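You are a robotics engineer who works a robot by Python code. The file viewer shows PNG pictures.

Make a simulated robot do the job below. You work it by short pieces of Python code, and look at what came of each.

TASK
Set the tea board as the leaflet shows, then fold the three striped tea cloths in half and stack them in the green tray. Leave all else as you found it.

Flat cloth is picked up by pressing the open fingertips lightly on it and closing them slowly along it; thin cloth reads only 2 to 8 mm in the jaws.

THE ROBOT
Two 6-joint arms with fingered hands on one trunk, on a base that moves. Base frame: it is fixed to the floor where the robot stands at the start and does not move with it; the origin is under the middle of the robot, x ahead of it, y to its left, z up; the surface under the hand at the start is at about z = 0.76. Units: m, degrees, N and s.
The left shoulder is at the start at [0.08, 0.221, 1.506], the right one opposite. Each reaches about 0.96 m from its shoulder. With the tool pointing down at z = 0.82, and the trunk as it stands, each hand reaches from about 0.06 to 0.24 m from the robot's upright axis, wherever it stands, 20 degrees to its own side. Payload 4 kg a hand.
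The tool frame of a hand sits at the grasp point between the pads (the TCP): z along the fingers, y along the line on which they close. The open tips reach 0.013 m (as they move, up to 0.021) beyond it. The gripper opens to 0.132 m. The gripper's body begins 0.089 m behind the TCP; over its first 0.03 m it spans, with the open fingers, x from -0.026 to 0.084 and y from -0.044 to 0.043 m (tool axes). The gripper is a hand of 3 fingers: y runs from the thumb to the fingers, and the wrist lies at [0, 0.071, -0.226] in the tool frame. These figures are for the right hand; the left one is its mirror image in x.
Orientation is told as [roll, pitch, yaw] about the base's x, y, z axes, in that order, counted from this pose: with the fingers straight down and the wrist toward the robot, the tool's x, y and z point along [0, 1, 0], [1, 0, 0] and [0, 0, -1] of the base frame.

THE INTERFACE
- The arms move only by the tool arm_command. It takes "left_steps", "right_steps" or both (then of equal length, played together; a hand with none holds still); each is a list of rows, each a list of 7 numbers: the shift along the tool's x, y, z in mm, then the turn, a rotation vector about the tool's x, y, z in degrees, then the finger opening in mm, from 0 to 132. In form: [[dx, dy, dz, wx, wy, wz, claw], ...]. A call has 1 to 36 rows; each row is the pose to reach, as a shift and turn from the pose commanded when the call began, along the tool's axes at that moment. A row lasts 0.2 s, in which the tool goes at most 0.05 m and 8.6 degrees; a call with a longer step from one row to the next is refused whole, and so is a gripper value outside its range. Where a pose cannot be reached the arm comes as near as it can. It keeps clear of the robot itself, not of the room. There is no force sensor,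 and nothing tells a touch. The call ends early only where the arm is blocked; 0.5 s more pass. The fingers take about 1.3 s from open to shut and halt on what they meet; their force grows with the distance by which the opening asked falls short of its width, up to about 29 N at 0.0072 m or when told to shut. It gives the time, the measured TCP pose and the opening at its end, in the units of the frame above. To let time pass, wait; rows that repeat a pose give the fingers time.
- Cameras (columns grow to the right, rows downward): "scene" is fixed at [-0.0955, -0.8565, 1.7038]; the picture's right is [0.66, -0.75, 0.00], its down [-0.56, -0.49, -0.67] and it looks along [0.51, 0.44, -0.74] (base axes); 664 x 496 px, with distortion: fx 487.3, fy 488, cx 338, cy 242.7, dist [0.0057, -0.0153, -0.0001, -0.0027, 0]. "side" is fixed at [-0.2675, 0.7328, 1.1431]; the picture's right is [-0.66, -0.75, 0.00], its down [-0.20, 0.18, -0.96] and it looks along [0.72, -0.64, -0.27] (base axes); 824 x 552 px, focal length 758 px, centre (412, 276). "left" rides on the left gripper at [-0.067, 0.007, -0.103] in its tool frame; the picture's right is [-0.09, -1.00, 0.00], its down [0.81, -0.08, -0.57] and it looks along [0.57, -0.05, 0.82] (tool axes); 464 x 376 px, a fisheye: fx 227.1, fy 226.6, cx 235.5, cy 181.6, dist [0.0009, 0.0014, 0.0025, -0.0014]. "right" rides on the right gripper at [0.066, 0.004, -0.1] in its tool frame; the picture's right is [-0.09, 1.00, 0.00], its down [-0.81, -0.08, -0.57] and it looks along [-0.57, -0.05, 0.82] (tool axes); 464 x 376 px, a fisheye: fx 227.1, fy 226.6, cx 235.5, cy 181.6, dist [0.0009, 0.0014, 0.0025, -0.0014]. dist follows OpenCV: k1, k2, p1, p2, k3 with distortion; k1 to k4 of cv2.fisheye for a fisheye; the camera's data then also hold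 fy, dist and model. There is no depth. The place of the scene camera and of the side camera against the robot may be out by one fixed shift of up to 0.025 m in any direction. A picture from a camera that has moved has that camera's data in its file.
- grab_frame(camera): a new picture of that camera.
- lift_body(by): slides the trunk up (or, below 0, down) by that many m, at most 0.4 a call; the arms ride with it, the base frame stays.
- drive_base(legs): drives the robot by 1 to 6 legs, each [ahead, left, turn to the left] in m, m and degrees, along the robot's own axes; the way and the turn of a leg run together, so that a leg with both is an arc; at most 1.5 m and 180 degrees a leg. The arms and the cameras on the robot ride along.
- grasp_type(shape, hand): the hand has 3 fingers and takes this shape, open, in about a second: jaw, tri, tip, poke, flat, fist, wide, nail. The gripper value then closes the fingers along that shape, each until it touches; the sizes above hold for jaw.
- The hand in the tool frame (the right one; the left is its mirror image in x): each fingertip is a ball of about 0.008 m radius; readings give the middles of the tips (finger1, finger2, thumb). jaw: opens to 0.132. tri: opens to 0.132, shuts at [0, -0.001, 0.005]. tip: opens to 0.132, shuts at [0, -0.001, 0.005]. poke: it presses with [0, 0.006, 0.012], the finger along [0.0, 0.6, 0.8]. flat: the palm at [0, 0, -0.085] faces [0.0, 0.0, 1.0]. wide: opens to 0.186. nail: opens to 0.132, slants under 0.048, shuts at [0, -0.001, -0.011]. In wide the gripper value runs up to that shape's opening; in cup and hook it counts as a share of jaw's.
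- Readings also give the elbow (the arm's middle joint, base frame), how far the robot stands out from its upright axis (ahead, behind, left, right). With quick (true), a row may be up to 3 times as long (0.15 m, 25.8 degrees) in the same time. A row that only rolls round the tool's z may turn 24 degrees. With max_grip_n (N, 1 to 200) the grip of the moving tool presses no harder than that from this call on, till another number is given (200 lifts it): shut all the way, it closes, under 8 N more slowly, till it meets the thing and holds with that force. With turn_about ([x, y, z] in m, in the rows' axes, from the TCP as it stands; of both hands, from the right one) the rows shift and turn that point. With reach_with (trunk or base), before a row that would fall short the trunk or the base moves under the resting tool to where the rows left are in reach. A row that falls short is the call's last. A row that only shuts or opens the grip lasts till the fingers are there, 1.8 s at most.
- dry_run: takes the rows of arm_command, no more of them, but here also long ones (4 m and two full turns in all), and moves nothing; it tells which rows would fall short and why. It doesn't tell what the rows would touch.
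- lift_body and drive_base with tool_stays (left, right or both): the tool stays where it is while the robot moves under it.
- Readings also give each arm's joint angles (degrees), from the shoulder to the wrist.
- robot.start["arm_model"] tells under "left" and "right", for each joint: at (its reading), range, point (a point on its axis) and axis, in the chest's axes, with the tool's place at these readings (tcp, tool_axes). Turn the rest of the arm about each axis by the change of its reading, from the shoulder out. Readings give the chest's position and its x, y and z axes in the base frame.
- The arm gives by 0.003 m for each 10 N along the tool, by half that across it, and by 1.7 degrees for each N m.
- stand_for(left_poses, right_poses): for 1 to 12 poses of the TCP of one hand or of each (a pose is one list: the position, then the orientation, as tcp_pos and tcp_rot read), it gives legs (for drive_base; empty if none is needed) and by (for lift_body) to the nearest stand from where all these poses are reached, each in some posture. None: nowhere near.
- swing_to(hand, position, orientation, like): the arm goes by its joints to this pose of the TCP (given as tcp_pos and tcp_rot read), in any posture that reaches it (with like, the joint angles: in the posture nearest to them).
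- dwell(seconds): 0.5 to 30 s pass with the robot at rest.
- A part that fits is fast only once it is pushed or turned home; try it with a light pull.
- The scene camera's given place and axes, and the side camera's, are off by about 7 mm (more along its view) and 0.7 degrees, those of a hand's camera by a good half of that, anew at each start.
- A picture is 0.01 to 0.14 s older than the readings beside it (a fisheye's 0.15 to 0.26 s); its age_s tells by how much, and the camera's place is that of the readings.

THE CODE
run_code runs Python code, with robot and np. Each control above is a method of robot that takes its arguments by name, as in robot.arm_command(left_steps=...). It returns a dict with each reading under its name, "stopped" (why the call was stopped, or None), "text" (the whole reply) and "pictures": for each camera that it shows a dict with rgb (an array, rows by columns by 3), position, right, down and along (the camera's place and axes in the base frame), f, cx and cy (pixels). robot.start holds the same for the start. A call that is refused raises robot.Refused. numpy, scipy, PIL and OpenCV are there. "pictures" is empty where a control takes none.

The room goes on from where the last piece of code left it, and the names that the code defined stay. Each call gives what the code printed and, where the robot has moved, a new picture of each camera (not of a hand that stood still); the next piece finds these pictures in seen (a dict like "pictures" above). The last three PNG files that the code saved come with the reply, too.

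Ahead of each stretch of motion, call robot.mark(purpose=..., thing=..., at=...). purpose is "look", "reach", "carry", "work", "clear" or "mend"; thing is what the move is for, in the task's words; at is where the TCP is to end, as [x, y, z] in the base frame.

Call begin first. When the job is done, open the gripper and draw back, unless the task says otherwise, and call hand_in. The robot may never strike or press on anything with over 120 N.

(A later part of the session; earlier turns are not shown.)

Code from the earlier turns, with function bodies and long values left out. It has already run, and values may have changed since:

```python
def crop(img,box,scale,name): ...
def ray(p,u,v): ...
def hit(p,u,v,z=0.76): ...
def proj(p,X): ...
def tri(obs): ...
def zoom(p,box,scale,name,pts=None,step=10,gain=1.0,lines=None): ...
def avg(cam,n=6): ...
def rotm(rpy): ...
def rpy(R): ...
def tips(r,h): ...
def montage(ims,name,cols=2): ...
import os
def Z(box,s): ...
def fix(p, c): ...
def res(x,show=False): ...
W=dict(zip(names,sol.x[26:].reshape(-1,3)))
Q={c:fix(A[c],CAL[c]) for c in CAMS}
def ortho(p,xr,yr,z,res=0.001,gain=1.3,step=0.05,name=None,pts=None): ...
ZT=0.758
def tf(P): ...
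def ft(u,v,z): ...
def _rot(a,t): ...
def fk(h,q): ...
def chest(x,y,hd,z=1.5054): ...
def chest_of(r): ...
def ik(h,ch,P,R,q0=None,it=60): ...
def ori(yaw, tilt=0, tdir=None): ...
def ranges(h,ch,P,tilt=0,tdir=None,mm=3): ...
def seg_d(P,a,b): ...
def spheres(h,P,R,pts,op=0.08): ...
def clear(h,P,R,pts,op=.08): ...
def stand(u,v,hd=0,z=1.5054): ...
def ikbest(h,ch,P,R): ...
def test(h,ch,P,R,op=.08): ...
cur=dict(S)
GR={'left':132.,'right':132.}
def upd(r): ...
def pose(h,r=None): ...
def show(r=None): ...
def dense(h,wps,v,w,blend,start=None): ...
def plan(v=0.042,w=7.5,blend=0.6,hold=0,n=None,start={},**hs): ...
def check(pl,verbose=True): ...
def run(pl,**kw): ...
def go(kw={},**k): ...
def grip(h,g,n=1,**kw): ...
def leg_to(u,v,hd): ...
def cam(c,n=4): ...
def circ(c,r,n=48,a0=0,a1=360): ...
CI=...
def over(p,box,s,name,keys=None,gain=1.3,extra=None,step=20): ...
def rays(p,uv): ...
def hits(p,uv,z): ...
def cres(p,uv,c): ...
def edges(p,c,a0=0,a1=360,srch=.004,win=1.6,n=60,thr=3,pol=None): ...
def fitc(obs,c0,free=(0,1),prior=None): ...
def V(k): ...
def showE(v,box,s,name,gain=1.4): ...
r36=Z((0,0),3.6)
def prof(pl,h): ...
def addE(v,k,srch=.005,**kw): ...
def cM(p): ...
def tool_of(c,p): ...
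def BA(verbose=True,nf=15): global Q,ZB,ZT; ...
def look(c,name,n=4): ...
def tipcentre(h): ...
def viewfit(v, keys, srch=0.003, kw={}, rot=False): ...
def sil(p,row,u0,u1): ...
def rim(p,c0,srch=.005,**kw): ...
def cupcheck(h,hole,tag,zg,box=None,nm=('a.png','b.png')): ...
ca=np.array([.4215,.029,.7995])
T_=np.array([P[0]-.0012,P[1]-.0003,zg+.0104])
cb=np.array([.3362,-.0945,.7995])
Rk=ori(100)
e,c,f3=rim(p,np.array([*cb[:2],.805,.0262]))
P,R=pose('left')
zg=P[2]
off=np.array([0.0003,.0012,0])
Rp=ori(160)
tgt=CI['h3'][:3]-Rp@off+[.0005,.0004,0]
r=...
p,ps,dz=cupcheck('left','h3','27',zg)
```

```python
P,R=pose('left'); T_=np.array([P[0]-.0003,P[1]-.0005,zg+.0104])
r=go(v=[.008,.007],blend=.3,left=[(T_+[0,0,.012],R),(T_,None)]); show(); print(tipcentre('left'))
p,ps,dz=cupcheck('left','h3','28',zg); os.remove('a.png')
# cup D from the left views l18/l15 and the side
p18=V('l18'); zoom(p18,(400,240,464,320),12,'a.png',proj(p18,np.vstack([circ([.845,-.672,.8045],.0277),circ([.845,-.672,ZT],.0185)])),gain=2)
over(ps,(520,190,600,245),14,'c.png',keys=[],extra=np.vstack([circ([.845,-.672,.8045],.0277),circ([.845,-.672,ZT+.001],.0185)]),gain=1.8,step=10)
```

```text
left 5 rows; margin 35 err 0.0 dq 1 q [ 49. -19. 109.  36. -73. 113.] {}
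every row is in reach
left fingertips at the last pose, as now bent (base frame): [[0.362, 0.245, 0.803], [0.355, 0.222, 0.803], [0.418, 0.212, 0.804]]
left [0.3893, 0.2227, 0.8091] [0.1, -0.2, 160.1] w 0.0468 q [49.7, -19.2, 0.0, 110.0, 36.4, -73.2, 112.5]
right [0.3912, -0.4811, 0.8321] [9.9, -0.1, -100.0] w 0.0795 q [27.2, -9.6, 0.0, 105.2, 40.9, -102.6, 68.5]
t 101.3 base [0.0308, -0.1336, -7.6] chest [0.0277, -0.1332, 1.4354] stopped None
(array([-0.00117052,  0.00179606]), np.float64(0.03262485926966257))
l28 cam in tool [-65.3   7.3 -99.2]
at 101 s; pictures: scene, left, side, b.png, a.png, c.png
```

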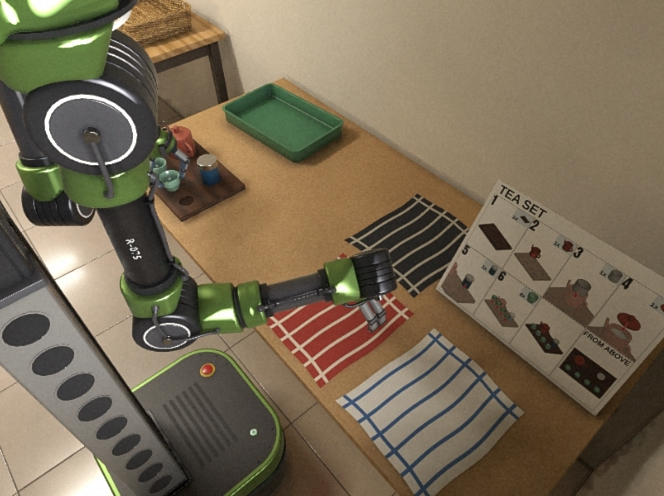

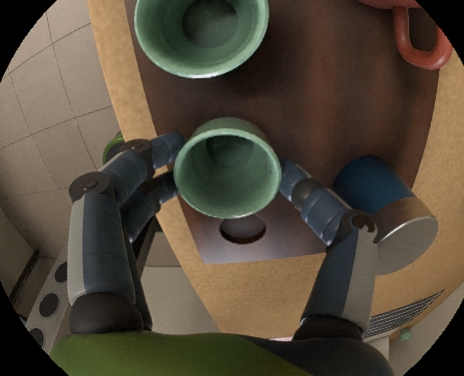

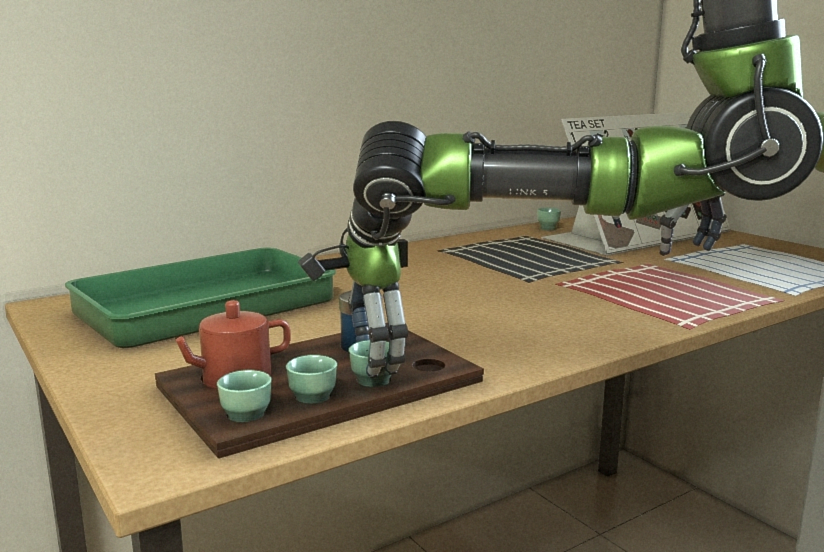

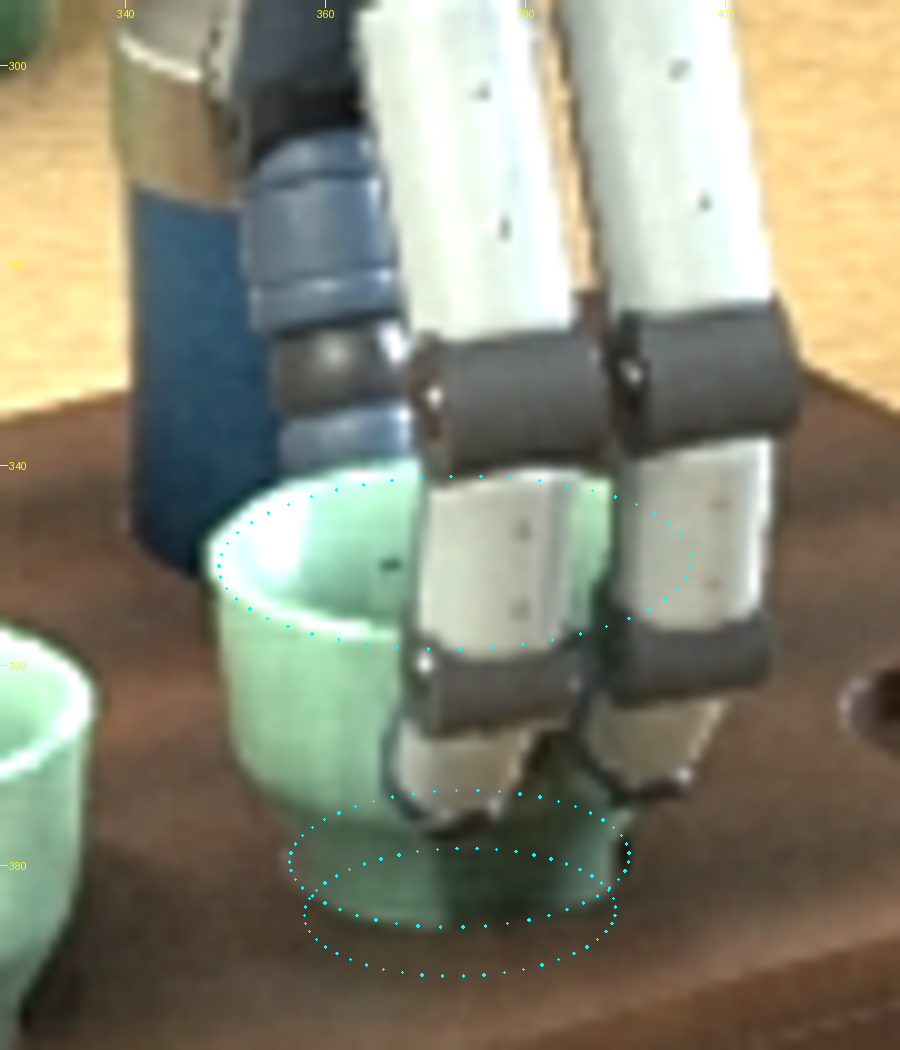

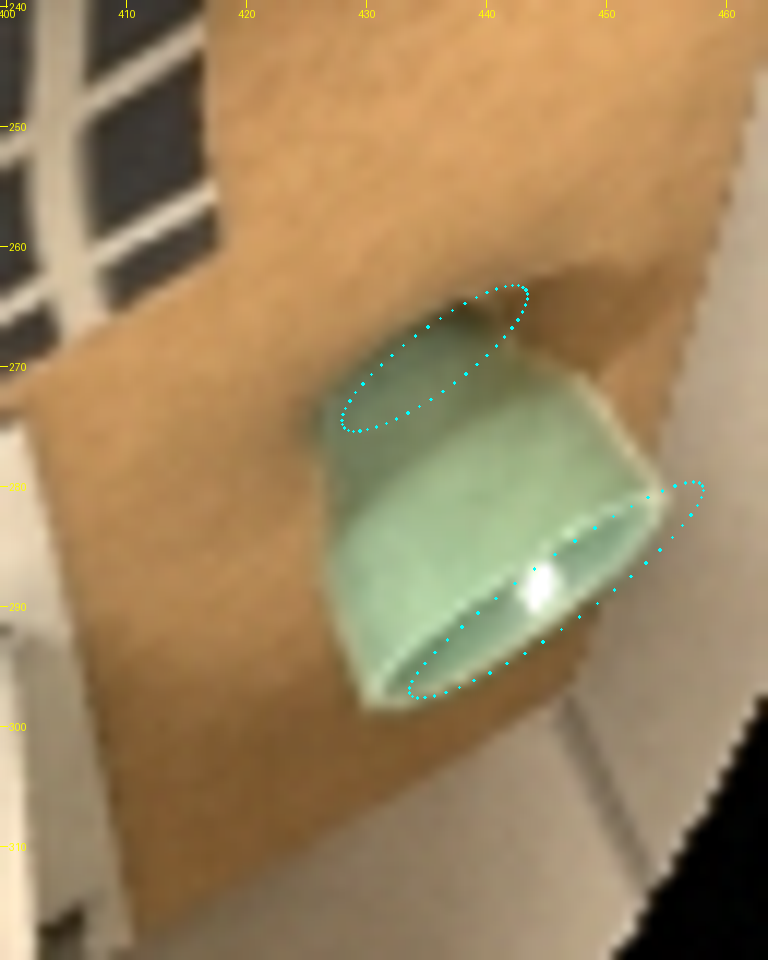

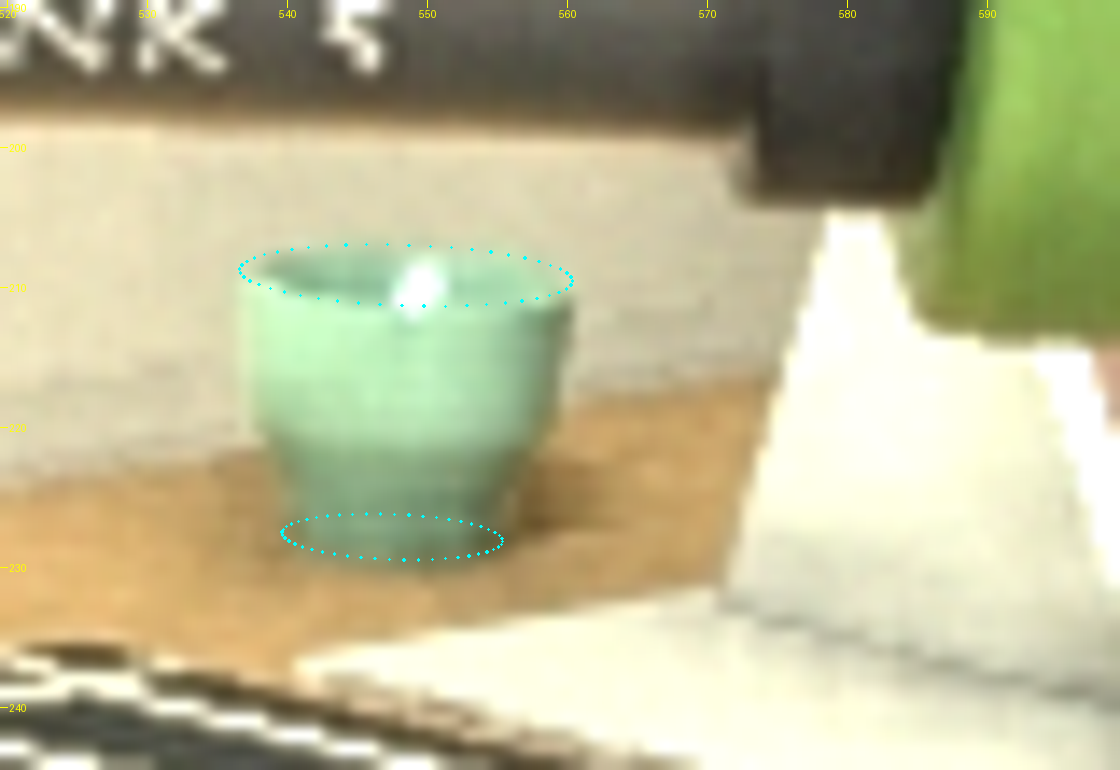

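```python
cD,e=tri([(V('l18'),442.4,289.6),(Q['side'],548.6,209.5)]);print(cD,tf(cD),e)
p1=V('r1'); print('leaflet bits',[tf(hit(p1,*r36(*q),ZT+.003)) for q in [(838,996),(1142,962),(1107,1028),(878,1048)]])
print('leaf TL',tf(W['lTL']))
def spheres(h,P,R,pts,op=0.08):
    sx=1 if h=='right' else -1; L=[]
    def cap(a,b,r,n,nm):
        for t in np.linspace(0,1,n): L.append((a+(b-a)*t,r,nm))
    cap(pts[1],pts[2],.06,6,'upper'); L.append((pts[2],.078,'elbow')); cap(pts[3],pts[4],.05,6,'fore'); L.append((pts[4],.06,'wrist')); cap(pts[5],P+R@[0,0,-.12],.046,4,'body')
    L.append((P+R@[sx*.075,.005,-.112],.02,'cam'))
    kn=.050+.12*max(op-.04,0)+.004
    for x,s in ((.012,1),(-.012,1),(0,-1)):
        cap(P+R@[x,s*.032,-.09],P+R@[x,s*kn,-.045],.012,3,'fing'); cap(P+R@[x,s*kn,-.045],P+R@[x,s*(op/2+.008),.005],.0095,3,'tip')
    return L
def testD(st,h,d,t,fl=-90):
    P=np.array([cD[0],cD[1],.795]); R=ori(d-7+fl,t,d-7); P=P-R[:,2]*.005
    q,e,m,pts=ikbest(h,stand(*st),P,R); c=clear(h,P,R,pts,.076); print(st,h,d,t,q.round(),e<1e-3,round(m),{k:v for k,v in c.items() if v[0]<.08})
for st in [(.2,0,0,1.3),(.22,0,0,1.3),(.22,.05,0,1.3),(.22,0,0,1.26)]:
    for d,t in [(-80,45),(-80,52),(-86,45),(-86,52),(-90,40)]: testD(st,'right',d,t)
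```

```text
[ 0.83784837 -0.66325981  0.80443101] [ 0.9124 -0.5562  0.8044] [array([0.3, 0.6]), array([-0.1,  0.6])]
leaflet bits [array([ 0.6589, -0.4857,  0.7614]), array([ 0.8527, -0.4796,  0.7614]), array([ 0.8417, -0.5657,  0.7614]), array([ 0.6784, -0.5621,  0.7614])]
leaf TL [ 0.8101 -0.4772  1.0248]
(0.2, 0, 0, 1.3) right -80 45 [ 19.  30.  60. -16. -35. 142.] True 30 {'wall': (0.024, 'fing'), 'leaf': (0.018, 'wrist'), 'gus': (0.021, 'tip'), 'table': (0.079, 'body')}
(0.2, 0, 0, 1.3) right -80 52 [ 17.  29.  59. -29. -30. 150.] True 22 {'wall': (0.025, 'fing'), 'leaf': (0.037, 'wrist'), 'gus': (0.02, 'tip'), 'table': (0.068, 'body')}
(0.2, 0, 0, 1.3) right -86 45 [ 17.  33.  56. -27. -36. 155.] True 17 {'wall': (0.02, 'fing'), 'leaf': (0.033, 'wrist'), 'gus': (0.023, 'tip'), 'table': (0.079, 'body')}
(0.2, 0, 0, 1.3) right -86 52 [ 16.  32.  54. -40. -32. 164.] True 8 {'wall': (0.02, 'fing'), 'leaf': (0.053, 'wrist'), 'gus': (0.022, 'tip'), 'table': (0.068, 'body')}
(0.2, 0, 0, 1.3) right -90 40 [ 18.  35.  54. -25. -39. 159.] True 13 {'wall': (0.017, 'fing'), 'leaf': (0.027, 'wrist'), 'gus': (0.025, 'tip')}
(0.22, 0, 0, 1.3) right -80 45 [ 20.  26.  66. -14. -37. 140.] True 32 {'wall': (0.024, 'fing'), 'leaf': (0.018, 'wrist'), 'gus': (0.021, 'tip'), 'table': (0.079, 'body')}
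(0.22, 0, 0, 1.3) right -80 52 [ 18.  25.  65. -26. -31. 146.] True 26 {'wall': (0.025, 'fing'), 'leaf': (0.037, 'wrist'), 'gus': (0.02, 'tip'), 'table': (0.068, 'body')}
(0.22, 0, 0, 1.3) right -86 45 [ 18.  29.  63. -25. -38. 152.] True 20 {'wall': (0.02, 'fing'), 'leaf': (0.033, 'wrist'), 'gus': (0.023, 'tip'), 'table': (0.079, 'body')}
(0.22, 0, 0, 1.3) right -86 52 [ 16.  28.  60. -37. -34. 160.] True 12 {'wall': (0.02, 'fing'), 'leaf': (0.053, 'wrist'), 'gus': (0.022, 'tip'), 'table': (0.068, 'body')}
(0.22, 0, 0, 1.3) right -90 40 [ 19.  31.  61. -23. -42. 156.] True 16 {'wall': (0.017, 'fing'), 'leaf': (0.027, 'wrist'), 'gus': (0.025, 'tip')}
(0.22, 0.05, 0, 1.3) right -80 45 [ 24.  30.  60.  -8. -33. 133.] True 39 {'wall': (0.024, 'fing'), 'leaf': (0.018, 'wrist'), 'gus': (0.021, 'tip'), 'table': (0.079, 'body')}
(0.22, 0.05, 0, 1.3) right -80 52 [ 23.  28.  59. -19. -28. 139.] True 33 {'wall': (0.025, 'fing'), 'leaf': (0.037, 'wrist'), 'gus': (0.02, 'tip'), 'table': (0.068, 'body')}
(0.22, 0.05, 0, 1.3) right -86 45 [ 23.  32.  57. -20. -34. 146.] True 26 {'wall': (0.02, 'fing'), 'leaf': (0.033, 'wrist'), 'gus': (0.023, 'tip'), 'table': (0.079, 'body')}
(0.22, 0.05, 0, 1.3) right -86 52 [ 21.  31.  55. -33. -29. 155.] True 17 {'wall': (0.02, 'fing'), 'leaf': (0.053, 'wrist'), 'gus': (0.022, 'tip'), 'table': (0.068, 'body')}
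(0.22, 0.05, 0, 1.3) right -90 40 [ 23.  35.  54. -19. -37. 151.] True 21 {'wall': (0.017, 'fing'), 'leaf': (0.027, 'wrist'), 'gus': (0.025, 'tip')}
(0.22, 0, 0, 1.26) right -80 45 [ 20.  26.  73. -13. -43. 138.] True 34 {'wall': (0.024, 'fing'), 'leaf': (0.018, 'wrist'), 'gus': (0.021, 'tip'), 'table': (0.079, 'body')}
(0.22, 0, 0, 1.26) right -80 52 [ 18.  25.  72. -22. -38. 142.] True 30 {'wall': (0.025, 'fing'), 'leaf': (0.037, 'wrist'), 'gus': (0.02, 'tip'), 'table': (0.068, 'body')}
(0.22, 0, 0, 1.26) right -86 45 [ 18.  28.  70. -22. -44. 148.] True 24 {'wall': (0.02, 'fing'), 'leaf': (0.033, 'wrist'), 'gus': (0.023, 'tip'), 'table': (0.079, 'body')}
(0.22, 0, 0, 1.26) right -86 52 [ 16.  27.  68. -32. -40. 153.] True 19 {'wall': (0.02, 'fing'), 'leaf': (0.053, 'wrist'), 'gus': (0.022, 'tip'), 'table': (0.068, 'body')}
(0.22, 0, 0, 1.26) right -90 40 [ 19.  31.  68. -20. -48. 152.] True 20 {'wall': (0.017, 'fing'), 'leaf': (0.027, 'wrist'), 'gus': (0.025, 'tip')}
at 101 s; pictures: none, as the robot has not moved
```

```python
def testP(st,h,d,t,hole='h4'):
    P=np.array([*CI[hole][:2],.81]); R=ori(d-7-90,t,d-7)
    q,e,m,pts=ikbest(h,stand(*st),P,R); print('   place',d,q.round(),e<1e-3,round(m),'el',tf(pts[2]).round(2),'wr',tf(pts[4]).round(2))
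for st in [(.22,0,30,1.4354),(.22,.05,30,1.4354),(.21,0,20,1.40),(.21,-.05,30,1.40),(.21,0,30,1.38),(.21,-.08,20,1.36),(.22,-.05,0,1.33)]:
    testD(st,'right',-82,47)
    for d in (60,90,120): testP(st,'right',d,47)
```

```text
(0.22, 0, 30, 1.4354) right -82 47 [ 60.  22.  49.  -9. -12. 131.] True 41 {'wall': (0.023, 'fing'), 'leaf': (0.029, 'wrist'), 'gus': (0.021, 'tip'), 'table': (0.076, 'body')}
   place 60 [-83. -29. 104. -11. -17. 134.] True 24 el [ 0.46 -0.29  1.09] wr [0.34 0.01 0.96]
   place 90 [-52. -28. 104.  62. -54.  35.] True 38 el [ 0.38 -0.29  1.09] wr [0.43 0.02 0.96]
   place 120 [-38. -18.  97.  57. -94.  15.] True 21 el [ 0.37 -0.22  1.07] wr [0.5  0.08 0.96]
(0.22, 0.05, 30, 1.4354) right -82 47 [ 65.  29.  38.  16.  -8. 104.] True 36 {'wall': (0.023, 'fing'), 'leaf': (0.029, 'wrist'), 'gus': (0.021, 'tip'), 'table': (0.076, 'body')}
   place 60 [-92. -35. 107. -38. -17. 164.] True 8 el [ 0.5  -0.26  1.11] wr [0.34 0.01 0.96]
   place 90 [-49. -35. 107.  64. -55.  29.] True 31 el [ 0.37 -0.28  1.11] wr [0.43 0.02 0.96]
   place 120 [-32. -24. 101.  55. -97.  11.] True 18 el [ 0.35 -0.21  1.08] wr [0.5  0.08 0.96]
(0.21, 0, 20, 1.4) right -82 47 [ 45.  23.  54. -20. -19. 143.] True 29 {'wall': (0.023, 'fing'), 'leaf': (0.029, 'wrist'), 'gus': (0.021, 'tip'), 'table': (0.076, 'body')}
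   place 60 [-79. -28. 109.  21. -25.  96.] True 28 el [ 0.39 -0.32  1.05] wr [0.34 0.01 0.96]
   place 90 [-53. -25. 108.  59. -66.  38.] True 39 el [ 0.33 -0.3   1.04] wr [0.43 0.02 0.96]
   place 120 [ -43.  -12.   98.   57. -102.   19.] True 13 el [ 0.34 -0.22  1.03] wr [0.5  0.08 0.96]
(0.21, -0.05, 30, 1.4) right -82 47 [ 55.  16.  64. -18. -23. 142.] True 30 {'wall': (0.023, 'fing'), 'leaf': (0.029, 'wrist'), 'gus': (0.021, 'tip'), 'table': (0.076, 'body')}
   place 60 [-76. -24. 107.   7. -25. 112.] True 31 el [ 0.42 -0.31  1.04] wr [0.34 0.01 0.96]
   place 90 [-52. -23. 106.  57. -59.  43.] True 41 el [ 0.38 -0.31  1.04] wr [0.43 0.02 0.96]
   place 120 [-40. -11.  98.  58. -96.  22.] True 19 el [ 0.38 -0.24  1.03] wr [0.5  0.08 0.96]
(0.21, 0, 30, 1.38) right -82 47 [ 60.  19.  63.  -6. -23. 128.] True 44 {'wall': (0.023, 'fing'), 'leaf': (0.029, 'wrist'), 'gus': (0.021, 'tip'), 'table': (0.076, 'body')}
   place 60 [-80. -32. 115.  -2. -25. 123.] True 27 el [ 0.45 -0.31  1.04] wr [0.34 0.01 0.96]
   place 90 [-49. -31. 114.  57. -61.  42.] True 33 el [ 0.36 -0.31  1.04] wr [0.43 0.02 0.96]
   place 120 [ -36.  -19.  107.   57. -101.   22.] True 14 el [ 0.36 -0.23  1.01] wr [0.5  0.08 0.96]
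(0.21, -0.08, 20, 1.36) right -82 47 [ 37.  15.  72. -26. -32. 152.] True 20 {'wall': (0.023, 'fing'), 'leaf': (0.029, 'wrist'), 'gus': (0.021, 'tip'), 'table': (0.076, 'body')}
   place 60 [-76. -17. 109.  19. -36.  98.] True 31 el [ 0.37 -0.33  0.99] wr [0.34 0.01 0.96]
   place 90 [-58. -14. 106.  54. -67.  49.] True 41 el [ 0.35 -0.31  0.99] wr [0.43 0.02 0.96]
   place 120 [ -49.   -2.   95.   58. -101.   28.] True 14 el [ 0.37 -0.24  0.98] wr [0.5  0.08 0.96]
(0.22, -0.05, 0, 1.33) right -82 47 [ 13.  25.  63. -30. -34. 157.] True 15 {'wall': (0.023, 'fing'), 'leaf': (0.029, 'wrist'), 'gus': (0.021, 'tip'), 'table': (0.076, 'body')}
   place 60 [-84. -15. 112.  31. -46.  84.] True 23 el [ 0.3  -0.33  0.96] wr [0.34 0.01 0.96]
   place 90 [-68.  -9. 107.  56. -79.  48.] True 36 el [ 0.29 -0.29  0.95] wr [0.43 0.02 0.96]
   place 120 [ -61.    3.   94.   59. -109.   28.] True 6 el [ 0.33 -0.22  0.96] wr [0.5  0.08 0.96]
at 101 s; pictures: none, as the robot has not moved
```

```python
testD((.215,-.06,28,1.4354),'right',-82,47); testP((.215,-.06,28,1.4354),'right',90,47)
P,R=pose('left')
robot.mark(purpose='clear',thing='cup',at=[.39,.26,.94])
r=upd(robot.arm_command(left_steps=[[0,0,.3,0,0,0,52],[0,0,.3,0,0,0,66]])); GR['left']=66.
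r=go(v=[.03,.042],blend=.5,left=[(P+[0,0,.06],None,66),((.395,.26,.94),ori(160),60)]); show()
def drive(u,v,hd,**kw):
    dx,dy,dh=leg_to(u,v,hd); th=np.radians(dh); k=(th/2)/np.sin(th/2) if abs(th)>1e-4 else 1; lg=k*_rot([0,0,1],-th/2)@[dx,dy,0]
    r=upd(robot.drive_base(legs=[[float(lg[0]),float(lg[1]),float(dh)]],**kw)); print('leg',lg.round(3),round(dh,1),'->',tf([*cur['robot x, y, heading'][:2],0]),cur['robot x, y, heading'][2]+7,r['stopped']); return r
robot.mark(purpose='reach',thing='cup',at=[float(cD[0]),float(cD[1]),.80])
r=drive(.21,-.06,28); show(); print(tf(cur['left_tcp_pos']),tf(cur['right_tcp_pos']))
```

```text
(0.215, -0.06, 28, 1.4354) right -82 47 [ 51.  17.  56. -30. -17. 155.] True 17 {'wall': (0.023, 'fing'), 'leaf': (0.029, 'wrist'), 'gus': (0.021, 'tip'), 'table': (0.076, 'body')}
   place 90 [-54. -19.  97.  60. -56.  39.] True 47 el [ 0.38 -0.3   1.07] wr [0.43 0.02 0.96]
left 6 rows; margin 20 err 0.0 dq 6 q [ 54. -12. 126.  36. -95. 123.] {}
every row is in reach
left fingertips at the last pose, as now bent (base frame): [[0.361, 0.285, 0.934], [0.353, 0.262, 0.934], [0.434, 0.245, 0.935]]
left [0.3949, 0.2598, 0.9392] [0.2, 0.4, 160.1] w 0.0597 q [55.0, -12.5, 0.0, 126.4, 37.0, -94.7, 122.1]
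right [0.3912, -0.481, 0.8321] [9.9, -0.1, -100.0] w 0.0795 q [27.2, -9.6, 0.0, 105.2, 40.9, -102.6, 68.5]
t 104.4 base [0.0308, -0.1336, -7.6] chest [0.0278, -0.133, 1.4354] stopped None
leg [0.177 0.029 0.   ] 28.6 -> [ 0.2022 -0.0617  0.    ] 28.6 None
left [0.3269, 0.4389, 0.9387] [0.2, 0.3, -170.9] w 0.06 q [54.9, -12.5, 0.0, 126.3, 37.0, -94.7, 122.2]
right [0.6833, -0.2107, 0.8318] [9.9, -0.1, -71.0] w 0.0795 q [27.2, -9.6, 0.0, 105.1, 40.9, -102.6, 68.6]
t 106.7 base [0.1932, -0.0859, 21.6] chest [0.1969, -0.0824, 1.4354] stopped None
[0.271  0.4755 0.9387] [ 0.7039 -0.1259  0.8318]
at 107 s; pictures: scene, right, left, side
```

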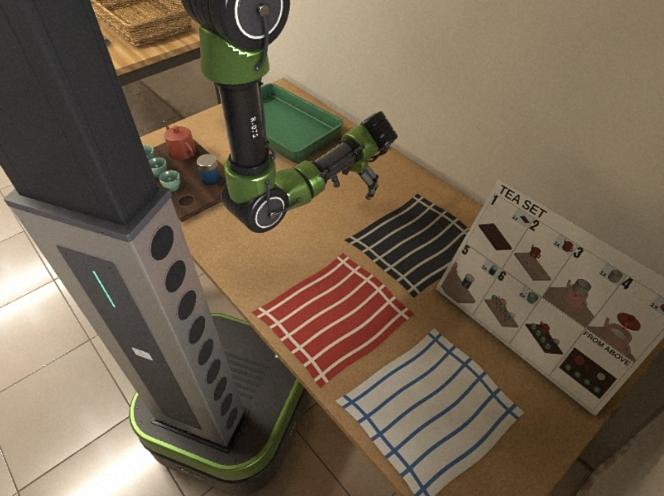

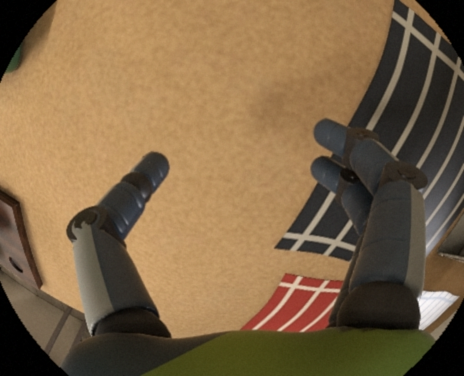

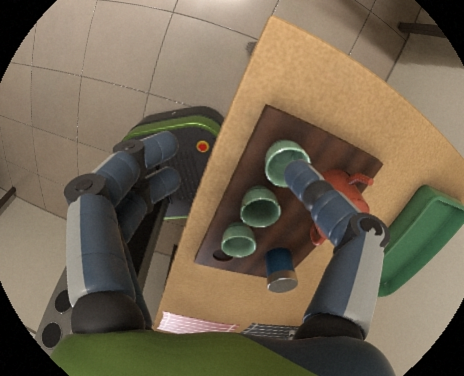

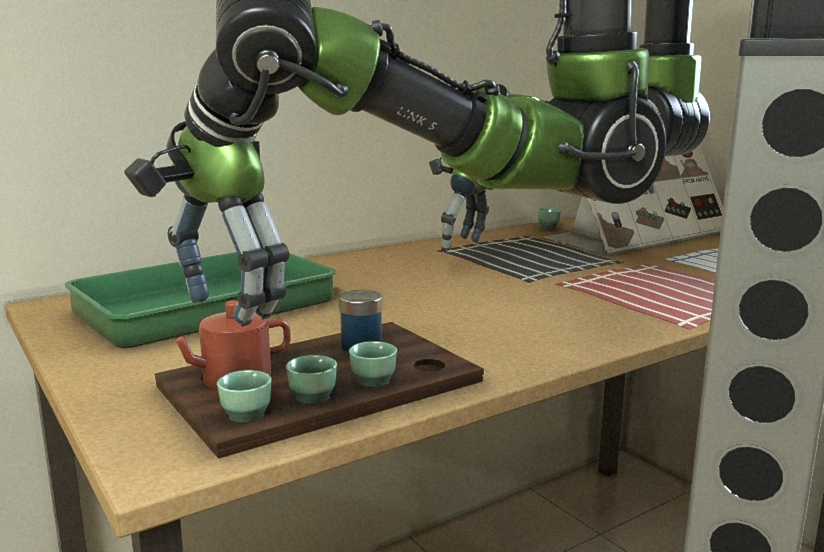

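```python
def oriT(d,t): return ori(d-97,t,d-7)
RD=oriT(-82,47); gD=np.array([cD[0],cD[1],.7925])-RD[:,2]*.0048
hd_=np.array([np.cos(np.radians(-89)),np.sin(np.radians(-89)),0])
pre=gD-hd_*.075+[0,0,.035]
pl=plan(v=.042,blend=.7,right=[(ft(.83,-.28,.85),oriT(-40,32),78),(pre-hd_*.05+[-.01,0,.015],oriT(-76,46),78),(pre,RD,78)]); check(pl); prof(pl,'right')
st=(pre,RD); q=ik('right',chest_of(cur),pre,RD,[50,17,56,-30,-17,155])[0]
for s in np.linspace(0,1,5):
    P=pre+(gD-pre)*s; q,e,m,pts=ik('right',chest_of(cur),P,RD,q); print(q.round(),round(e,4),{k:v for k,v in clear('right',P,RD,pts,.078).items() if v[0]<.06})
```

```text
right 18 rows; margin 9 err 0.0 dq 12 q [ 43.  11.  70. -35. -29. 163.] {'wall': (0.033, 'fing')}
every row is in reach
right fingertips at the last pose, as now bent (base frame): [[0.788, -0.598, 0.836], [0.788, -0.582, 0.819], [0.885, -0.588, 0.828]]
right [ 0.7072 -0.1299  0.8323] [  27.   -9.  105.   41. -101.   69.] 0.0 el [ 0.35 -0.22  1.06] wr [ 0.7  -0.21  1.05]
right [ 0.717  -0.1419  0.8337] [ 29. -10. 106.  40. -98.  71.] 0.0 el [ 0.35 -0.22  1.06] wr [ 0.69 -0.22  1.06]
right [ 0.7304 -0.1583  0.8356] [ 31. -11. 107.  40. -93.  73.] 0.0 el [ 0.35 -0.22  1.06] wr [ 0.69 -0.23  1.06]
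right [ 0.7438 -0.1746  0.8376] [ 33. -11. 107.  39. -88.  75.] 0.0 el [ 0.34 -0.21  1.06] wr [ 0.68 -0.24  1.06]
right [ 0.7572 -0.191   0.8395] [ 34. -12. 107.  38. -82.  78.] 0.0 el [ 0.34 -0.21  1.06] wr [ 0.68 -0.25  1.06]
right [ 0.7706 -0.2074  0.8414] [ 35. -12. 107.  37. -76.  81.] 0.0 el [ 0.34 -0.21  1.06] wr [ 0.68 -0.25  1.05]
right [ 0.784  -0.2237  0.8434] [ 36. -12. 107.  36. -70.  84.] 0.0 el [ 0.34 -0.21  1.06] wr [ 0.68 -0.26  1.05]
right [ 0.7974 -0.2401  0.8453] [ 36. -12. 106.  34. -64.  88.] 0.0 el [ 0.34 -0.21  1.06] wr [ 0.68 -0.26  1.05]
right [ 0.8107 -0.2565  0.8472] [ 36. -11. 105.  31. -58.  93.] 0.0 el [ 0.34 -0.21  1.06] wr [ 0.68 -0.26  1.05]
right [ 0.8238 -0.2743  0.8488] [ 36. -10. 104.  27. -52.  99.] 0.0 el [ 0.35 -0.21  1.06] wr [ 0.69 -0.26  1.04]
right [ 0.8356 -0.2972  0.8493] [ 36.  -9. 102.  21. -47. 105.] 0.0 el [ 0.36 -0.21  1.06] wr [ 0.7  -0.26  1.04]
right [ 0.8463 -0.3248  0.8487] [ 37.  -7.  99.  14. -42. 113.] 0.0 el [ 0.37 -0.22  1.06] wr [ 0.71 -0.26  1.03]
right [ 0.8567 -0.3534  0.8479] [ 37.  -5.  95.   5. -38. 122.] 0.0 el [ 0.39 -0.22  1.06] wr [ 0.72 -0.27  1.02]
right [ 0.8671 -0.382   0.8471] [ 38.  -2.  91.  -6. -35. 132.] 0.0 el [ 0.4  -0.22  1.06] wr [ 0.74 -0.28  1.02]
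right [ 0.8777 -0.4112  0.8456] [ 39.   2.  86. -17. -33. 144.] 0.0 el [ 0.43 -0.23  1.06] wr [ 0.76 -0.28  1.01]
right [ 0.8891 -0.4433  0.8405] [ 40.   6.  79. -27. -31. 154.] 0.0 el [ 0.45 -0.23  1.07] wr [ 0.78 -0.3   1.  ]
right [ 0.8984 -0.4695  0.8334] [ 42.  10.  72. -33. -29. 161.] 0.0 el [ 0.48 -0.24  1.07] wr [ 0.8  -0.32  0.99]
right [ 0.9015 -0.4785  0.8308] [ 43.  11.  70. -35. -29. 163.] 0.0 el [ 0.49 -0.24  1.08] wr [ 0.81 -0.32  0.98]
[ 43.  11.  70. -35. -29. 163.] 0.0 {'wall': (0.033, 'fing')}
[ 45.  13.  66. -35. -26. 162.] 0.0 {'wall': (0.03, 'fing'), 'gus': (0.055, 'tip')}
[ 47.  15.  61. -34. -23. 161.] 0.0 {'wall': (0.028, 'fing'), 'leaf': (0.059, 'wrist'), 'gus': (0.041, 'tip')}
[ 49.  17.  57. -34. -19. 160.] 0.0 {'wall': (0.025, 'fing'), 'leaf': (0.043, 'wrist'), 'gus': (0.031, 'tip')}
[ 51.  20.  51. -35. -16. 161.] 0.0 {'wall': (0.023, 'fing'), 'leaf': (0.029, 'wrist'), 'gus': (0.019, 'tip')}
at 107 s; pictures: scene, side
```

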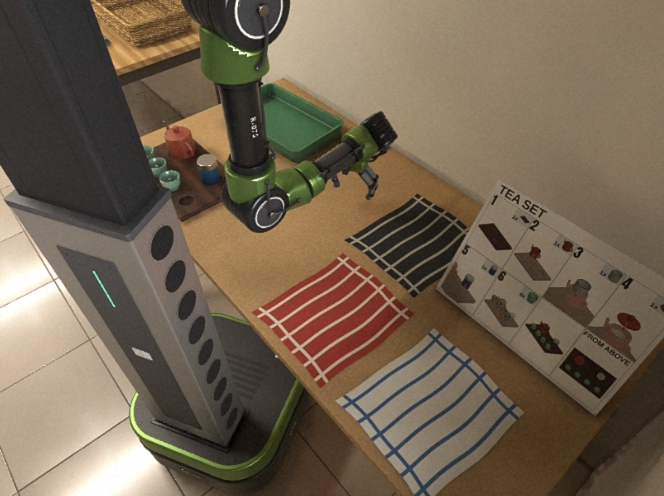

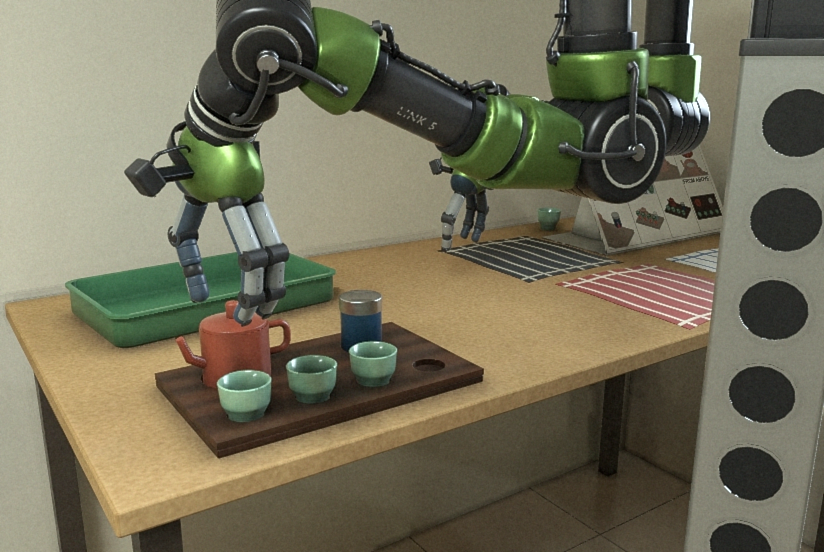

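```python
r=run(pl); show()
p=look('right','r30'); ps=look('side','sd30')
e,c,f3=rim(p,np.array([*cD[:2],.805,.0262]),srch=.008); print(c,f3,tf(c[:3]))
zoom(p,(60,0,420,260),4,'a.png',np.vstack([e,proj(p,[ft(.8417,-.5657,.7614),ft(.8527,-.4796,.7614)]),proj(p,tips(cur,'right'))]),step=20,gain=1.7)
zoom(ps,(440,90,620,260),6,'b.png',gain=1.5,step=20)
```

```text
left [0.3262, 0.4377, 0.9395] [0.1, 0.4, -170.9] w 0.06 q [55.1, -12.6, 0.0, 126.4, 37.1, -94.8, 122.1]
right [0.8356, -0.5866, 0.8309] [47.0, -0.1, -179.0] w 0.078 q [43.2, 11.1, 0.0, 70.2, -34.4, -28.6, 161.9]
t 110.8 base [0.1931, -0.0859, 21.6] chest [0.1966, -0.0839, 1.4354] stopped None
r30 cam in tool [ 65.7   4.3 -99.1]
[ 0.83787137 -0.6685641   0.805       0.0262    ] (array([ 0.8377214 , -0.66859207,  0.805     ,  0.02660759]), np.float64(0.29), 50) [ 0.9131 -0.5615  0.805 ]
at 111 s; pictures: scene, right, side, a.png, b.png
```

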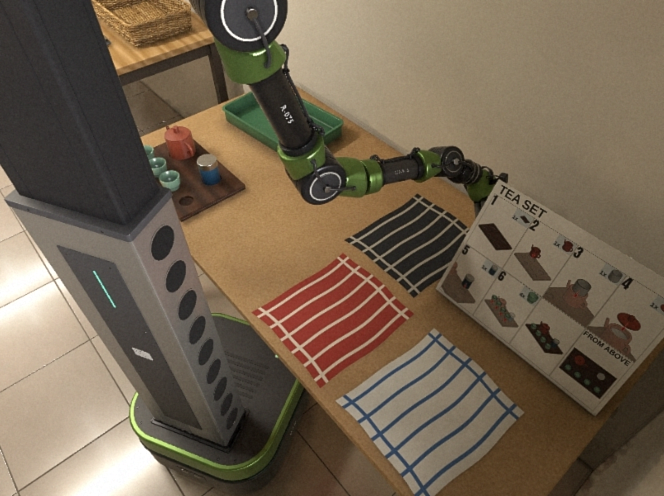

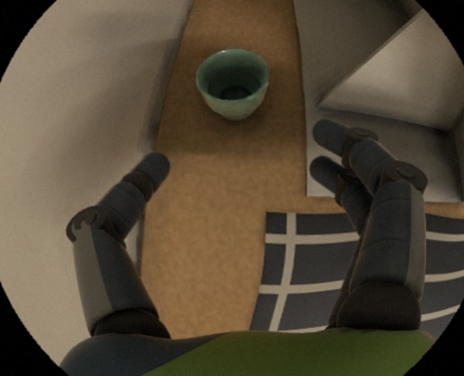

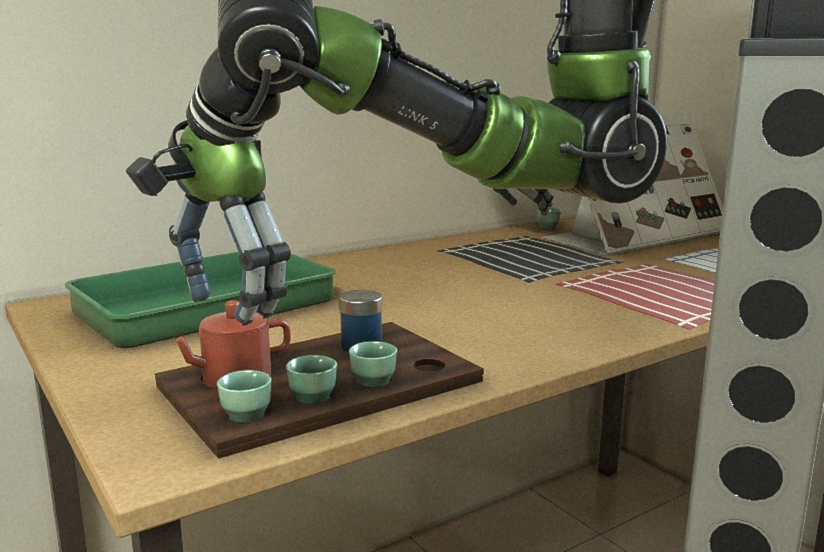

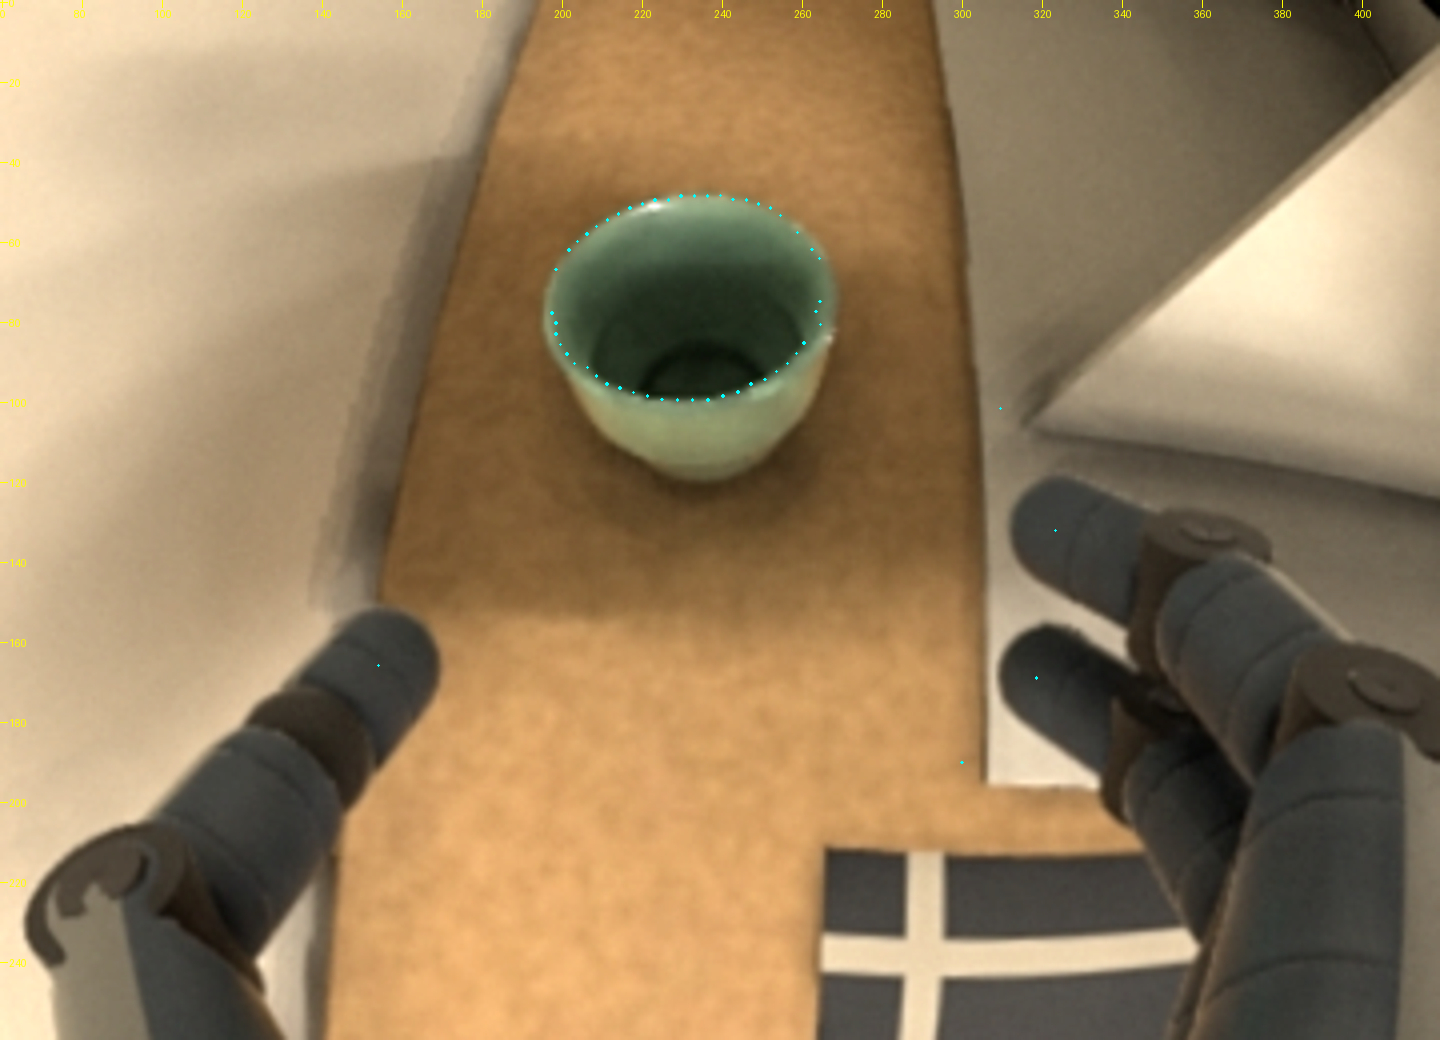

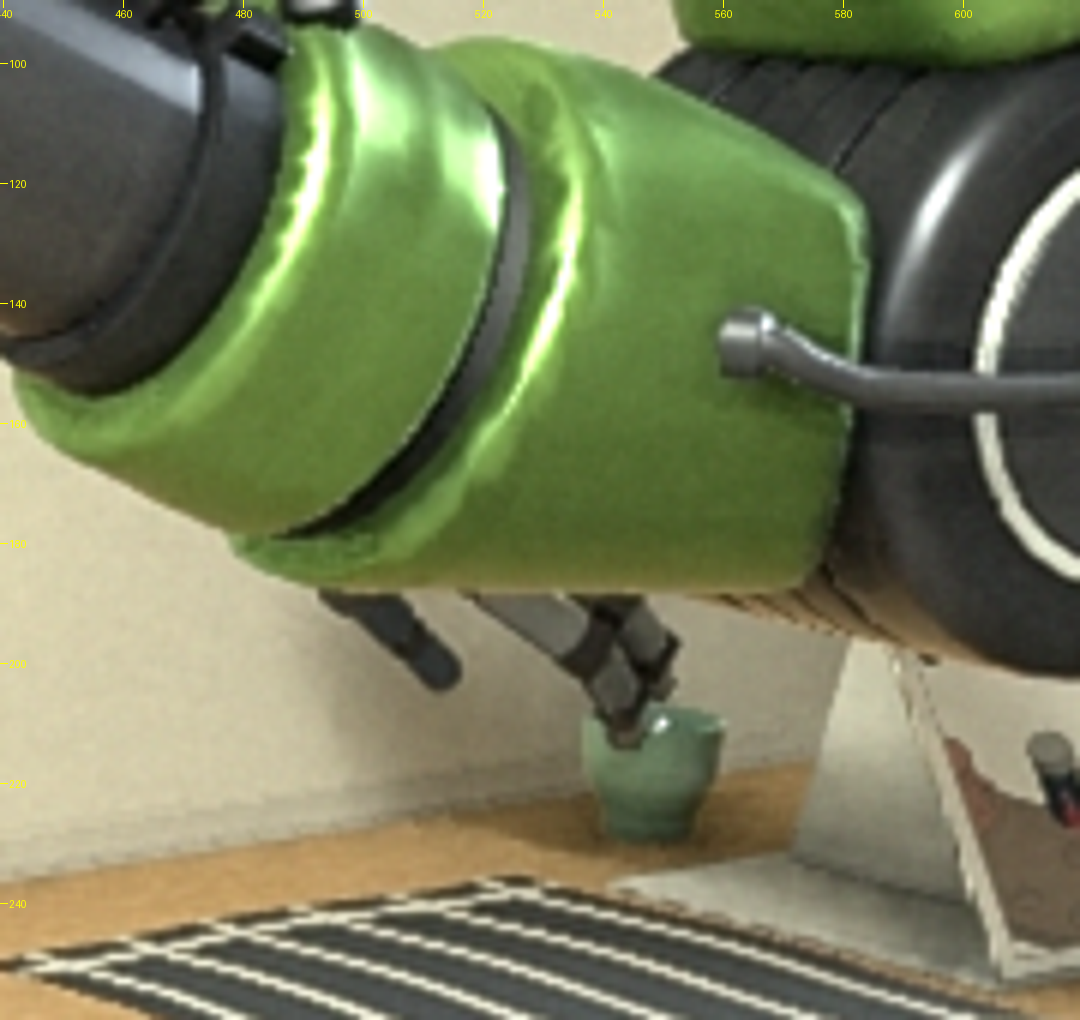

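```python
gD=np.array([.8380,-.6668,.7928])-RD[:,2]*.0048
r=go(v=[.02,.015],blend=.5,right=[(gD-hd_*.03+[0,0,.012],RD,76),(gD,RD,74)]); show()
p=look('right','r31')
e,c,f3=rim(p,np.array([.838,-.667,.805,.0262]),srch=.006); print(c,f3); print(tips(cur,'right'))
zoom(p,(100,50,380,260),5,'a.png',np.vstack([e,proj(p,tips(cur,'right'))]),step=20,gain=1.7)
```

```text
right 7 rows; margin 10 err 0.0 dq 4 q [ 51.  21.  50. -35. -16. 160.] {'wall': (0.023, 'fing'), 'leaf': (0.026, 'wrist'), 'gus': (0.02, 'tip')}
every row is in reach
right fingertips at the last pose, as now bent (base frame): [[0.792, -0.675, 0.801], [0.791, -0.659, 0.784], [0.886, -0.664, 0.793]]
left [0.3265, 0.4375, 0.9395] [0.1, 0.4, -170.9] w 0.06 q [55.0, -12.6, 0.0, 126.4, 37.0, -94.7, 122.1]
right [0.8384, -0.6628, 0.7956] [47.0, -0.1, -179.0] w 0.0741 q [51.6, 20.4, 0.0, 50.8, -33.5, -15.6, 158.7]
t 112.8 base [0.1931, -0.0859, 21.6] chest [0.1969, -0.0842, 1.4354] stopped None
r31 cam in tool [ 65.6   4.5 -98.7]
[ 0.83929042 -0.6679272   0.805       0.0262    ] (array([ 0.83940885, -0.66795072,  0.805     ,  0.02600663]), np.float64(0.53), 39)
[[ 0.79292684 -0.67564586  0.80112408]
 [ 0.79240547 -0.65900673  0.78342076]
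 [ 0.88463588 -0.66469443  0.79313731]]
at 113 s; pictures: scene, right, side, a.png
```

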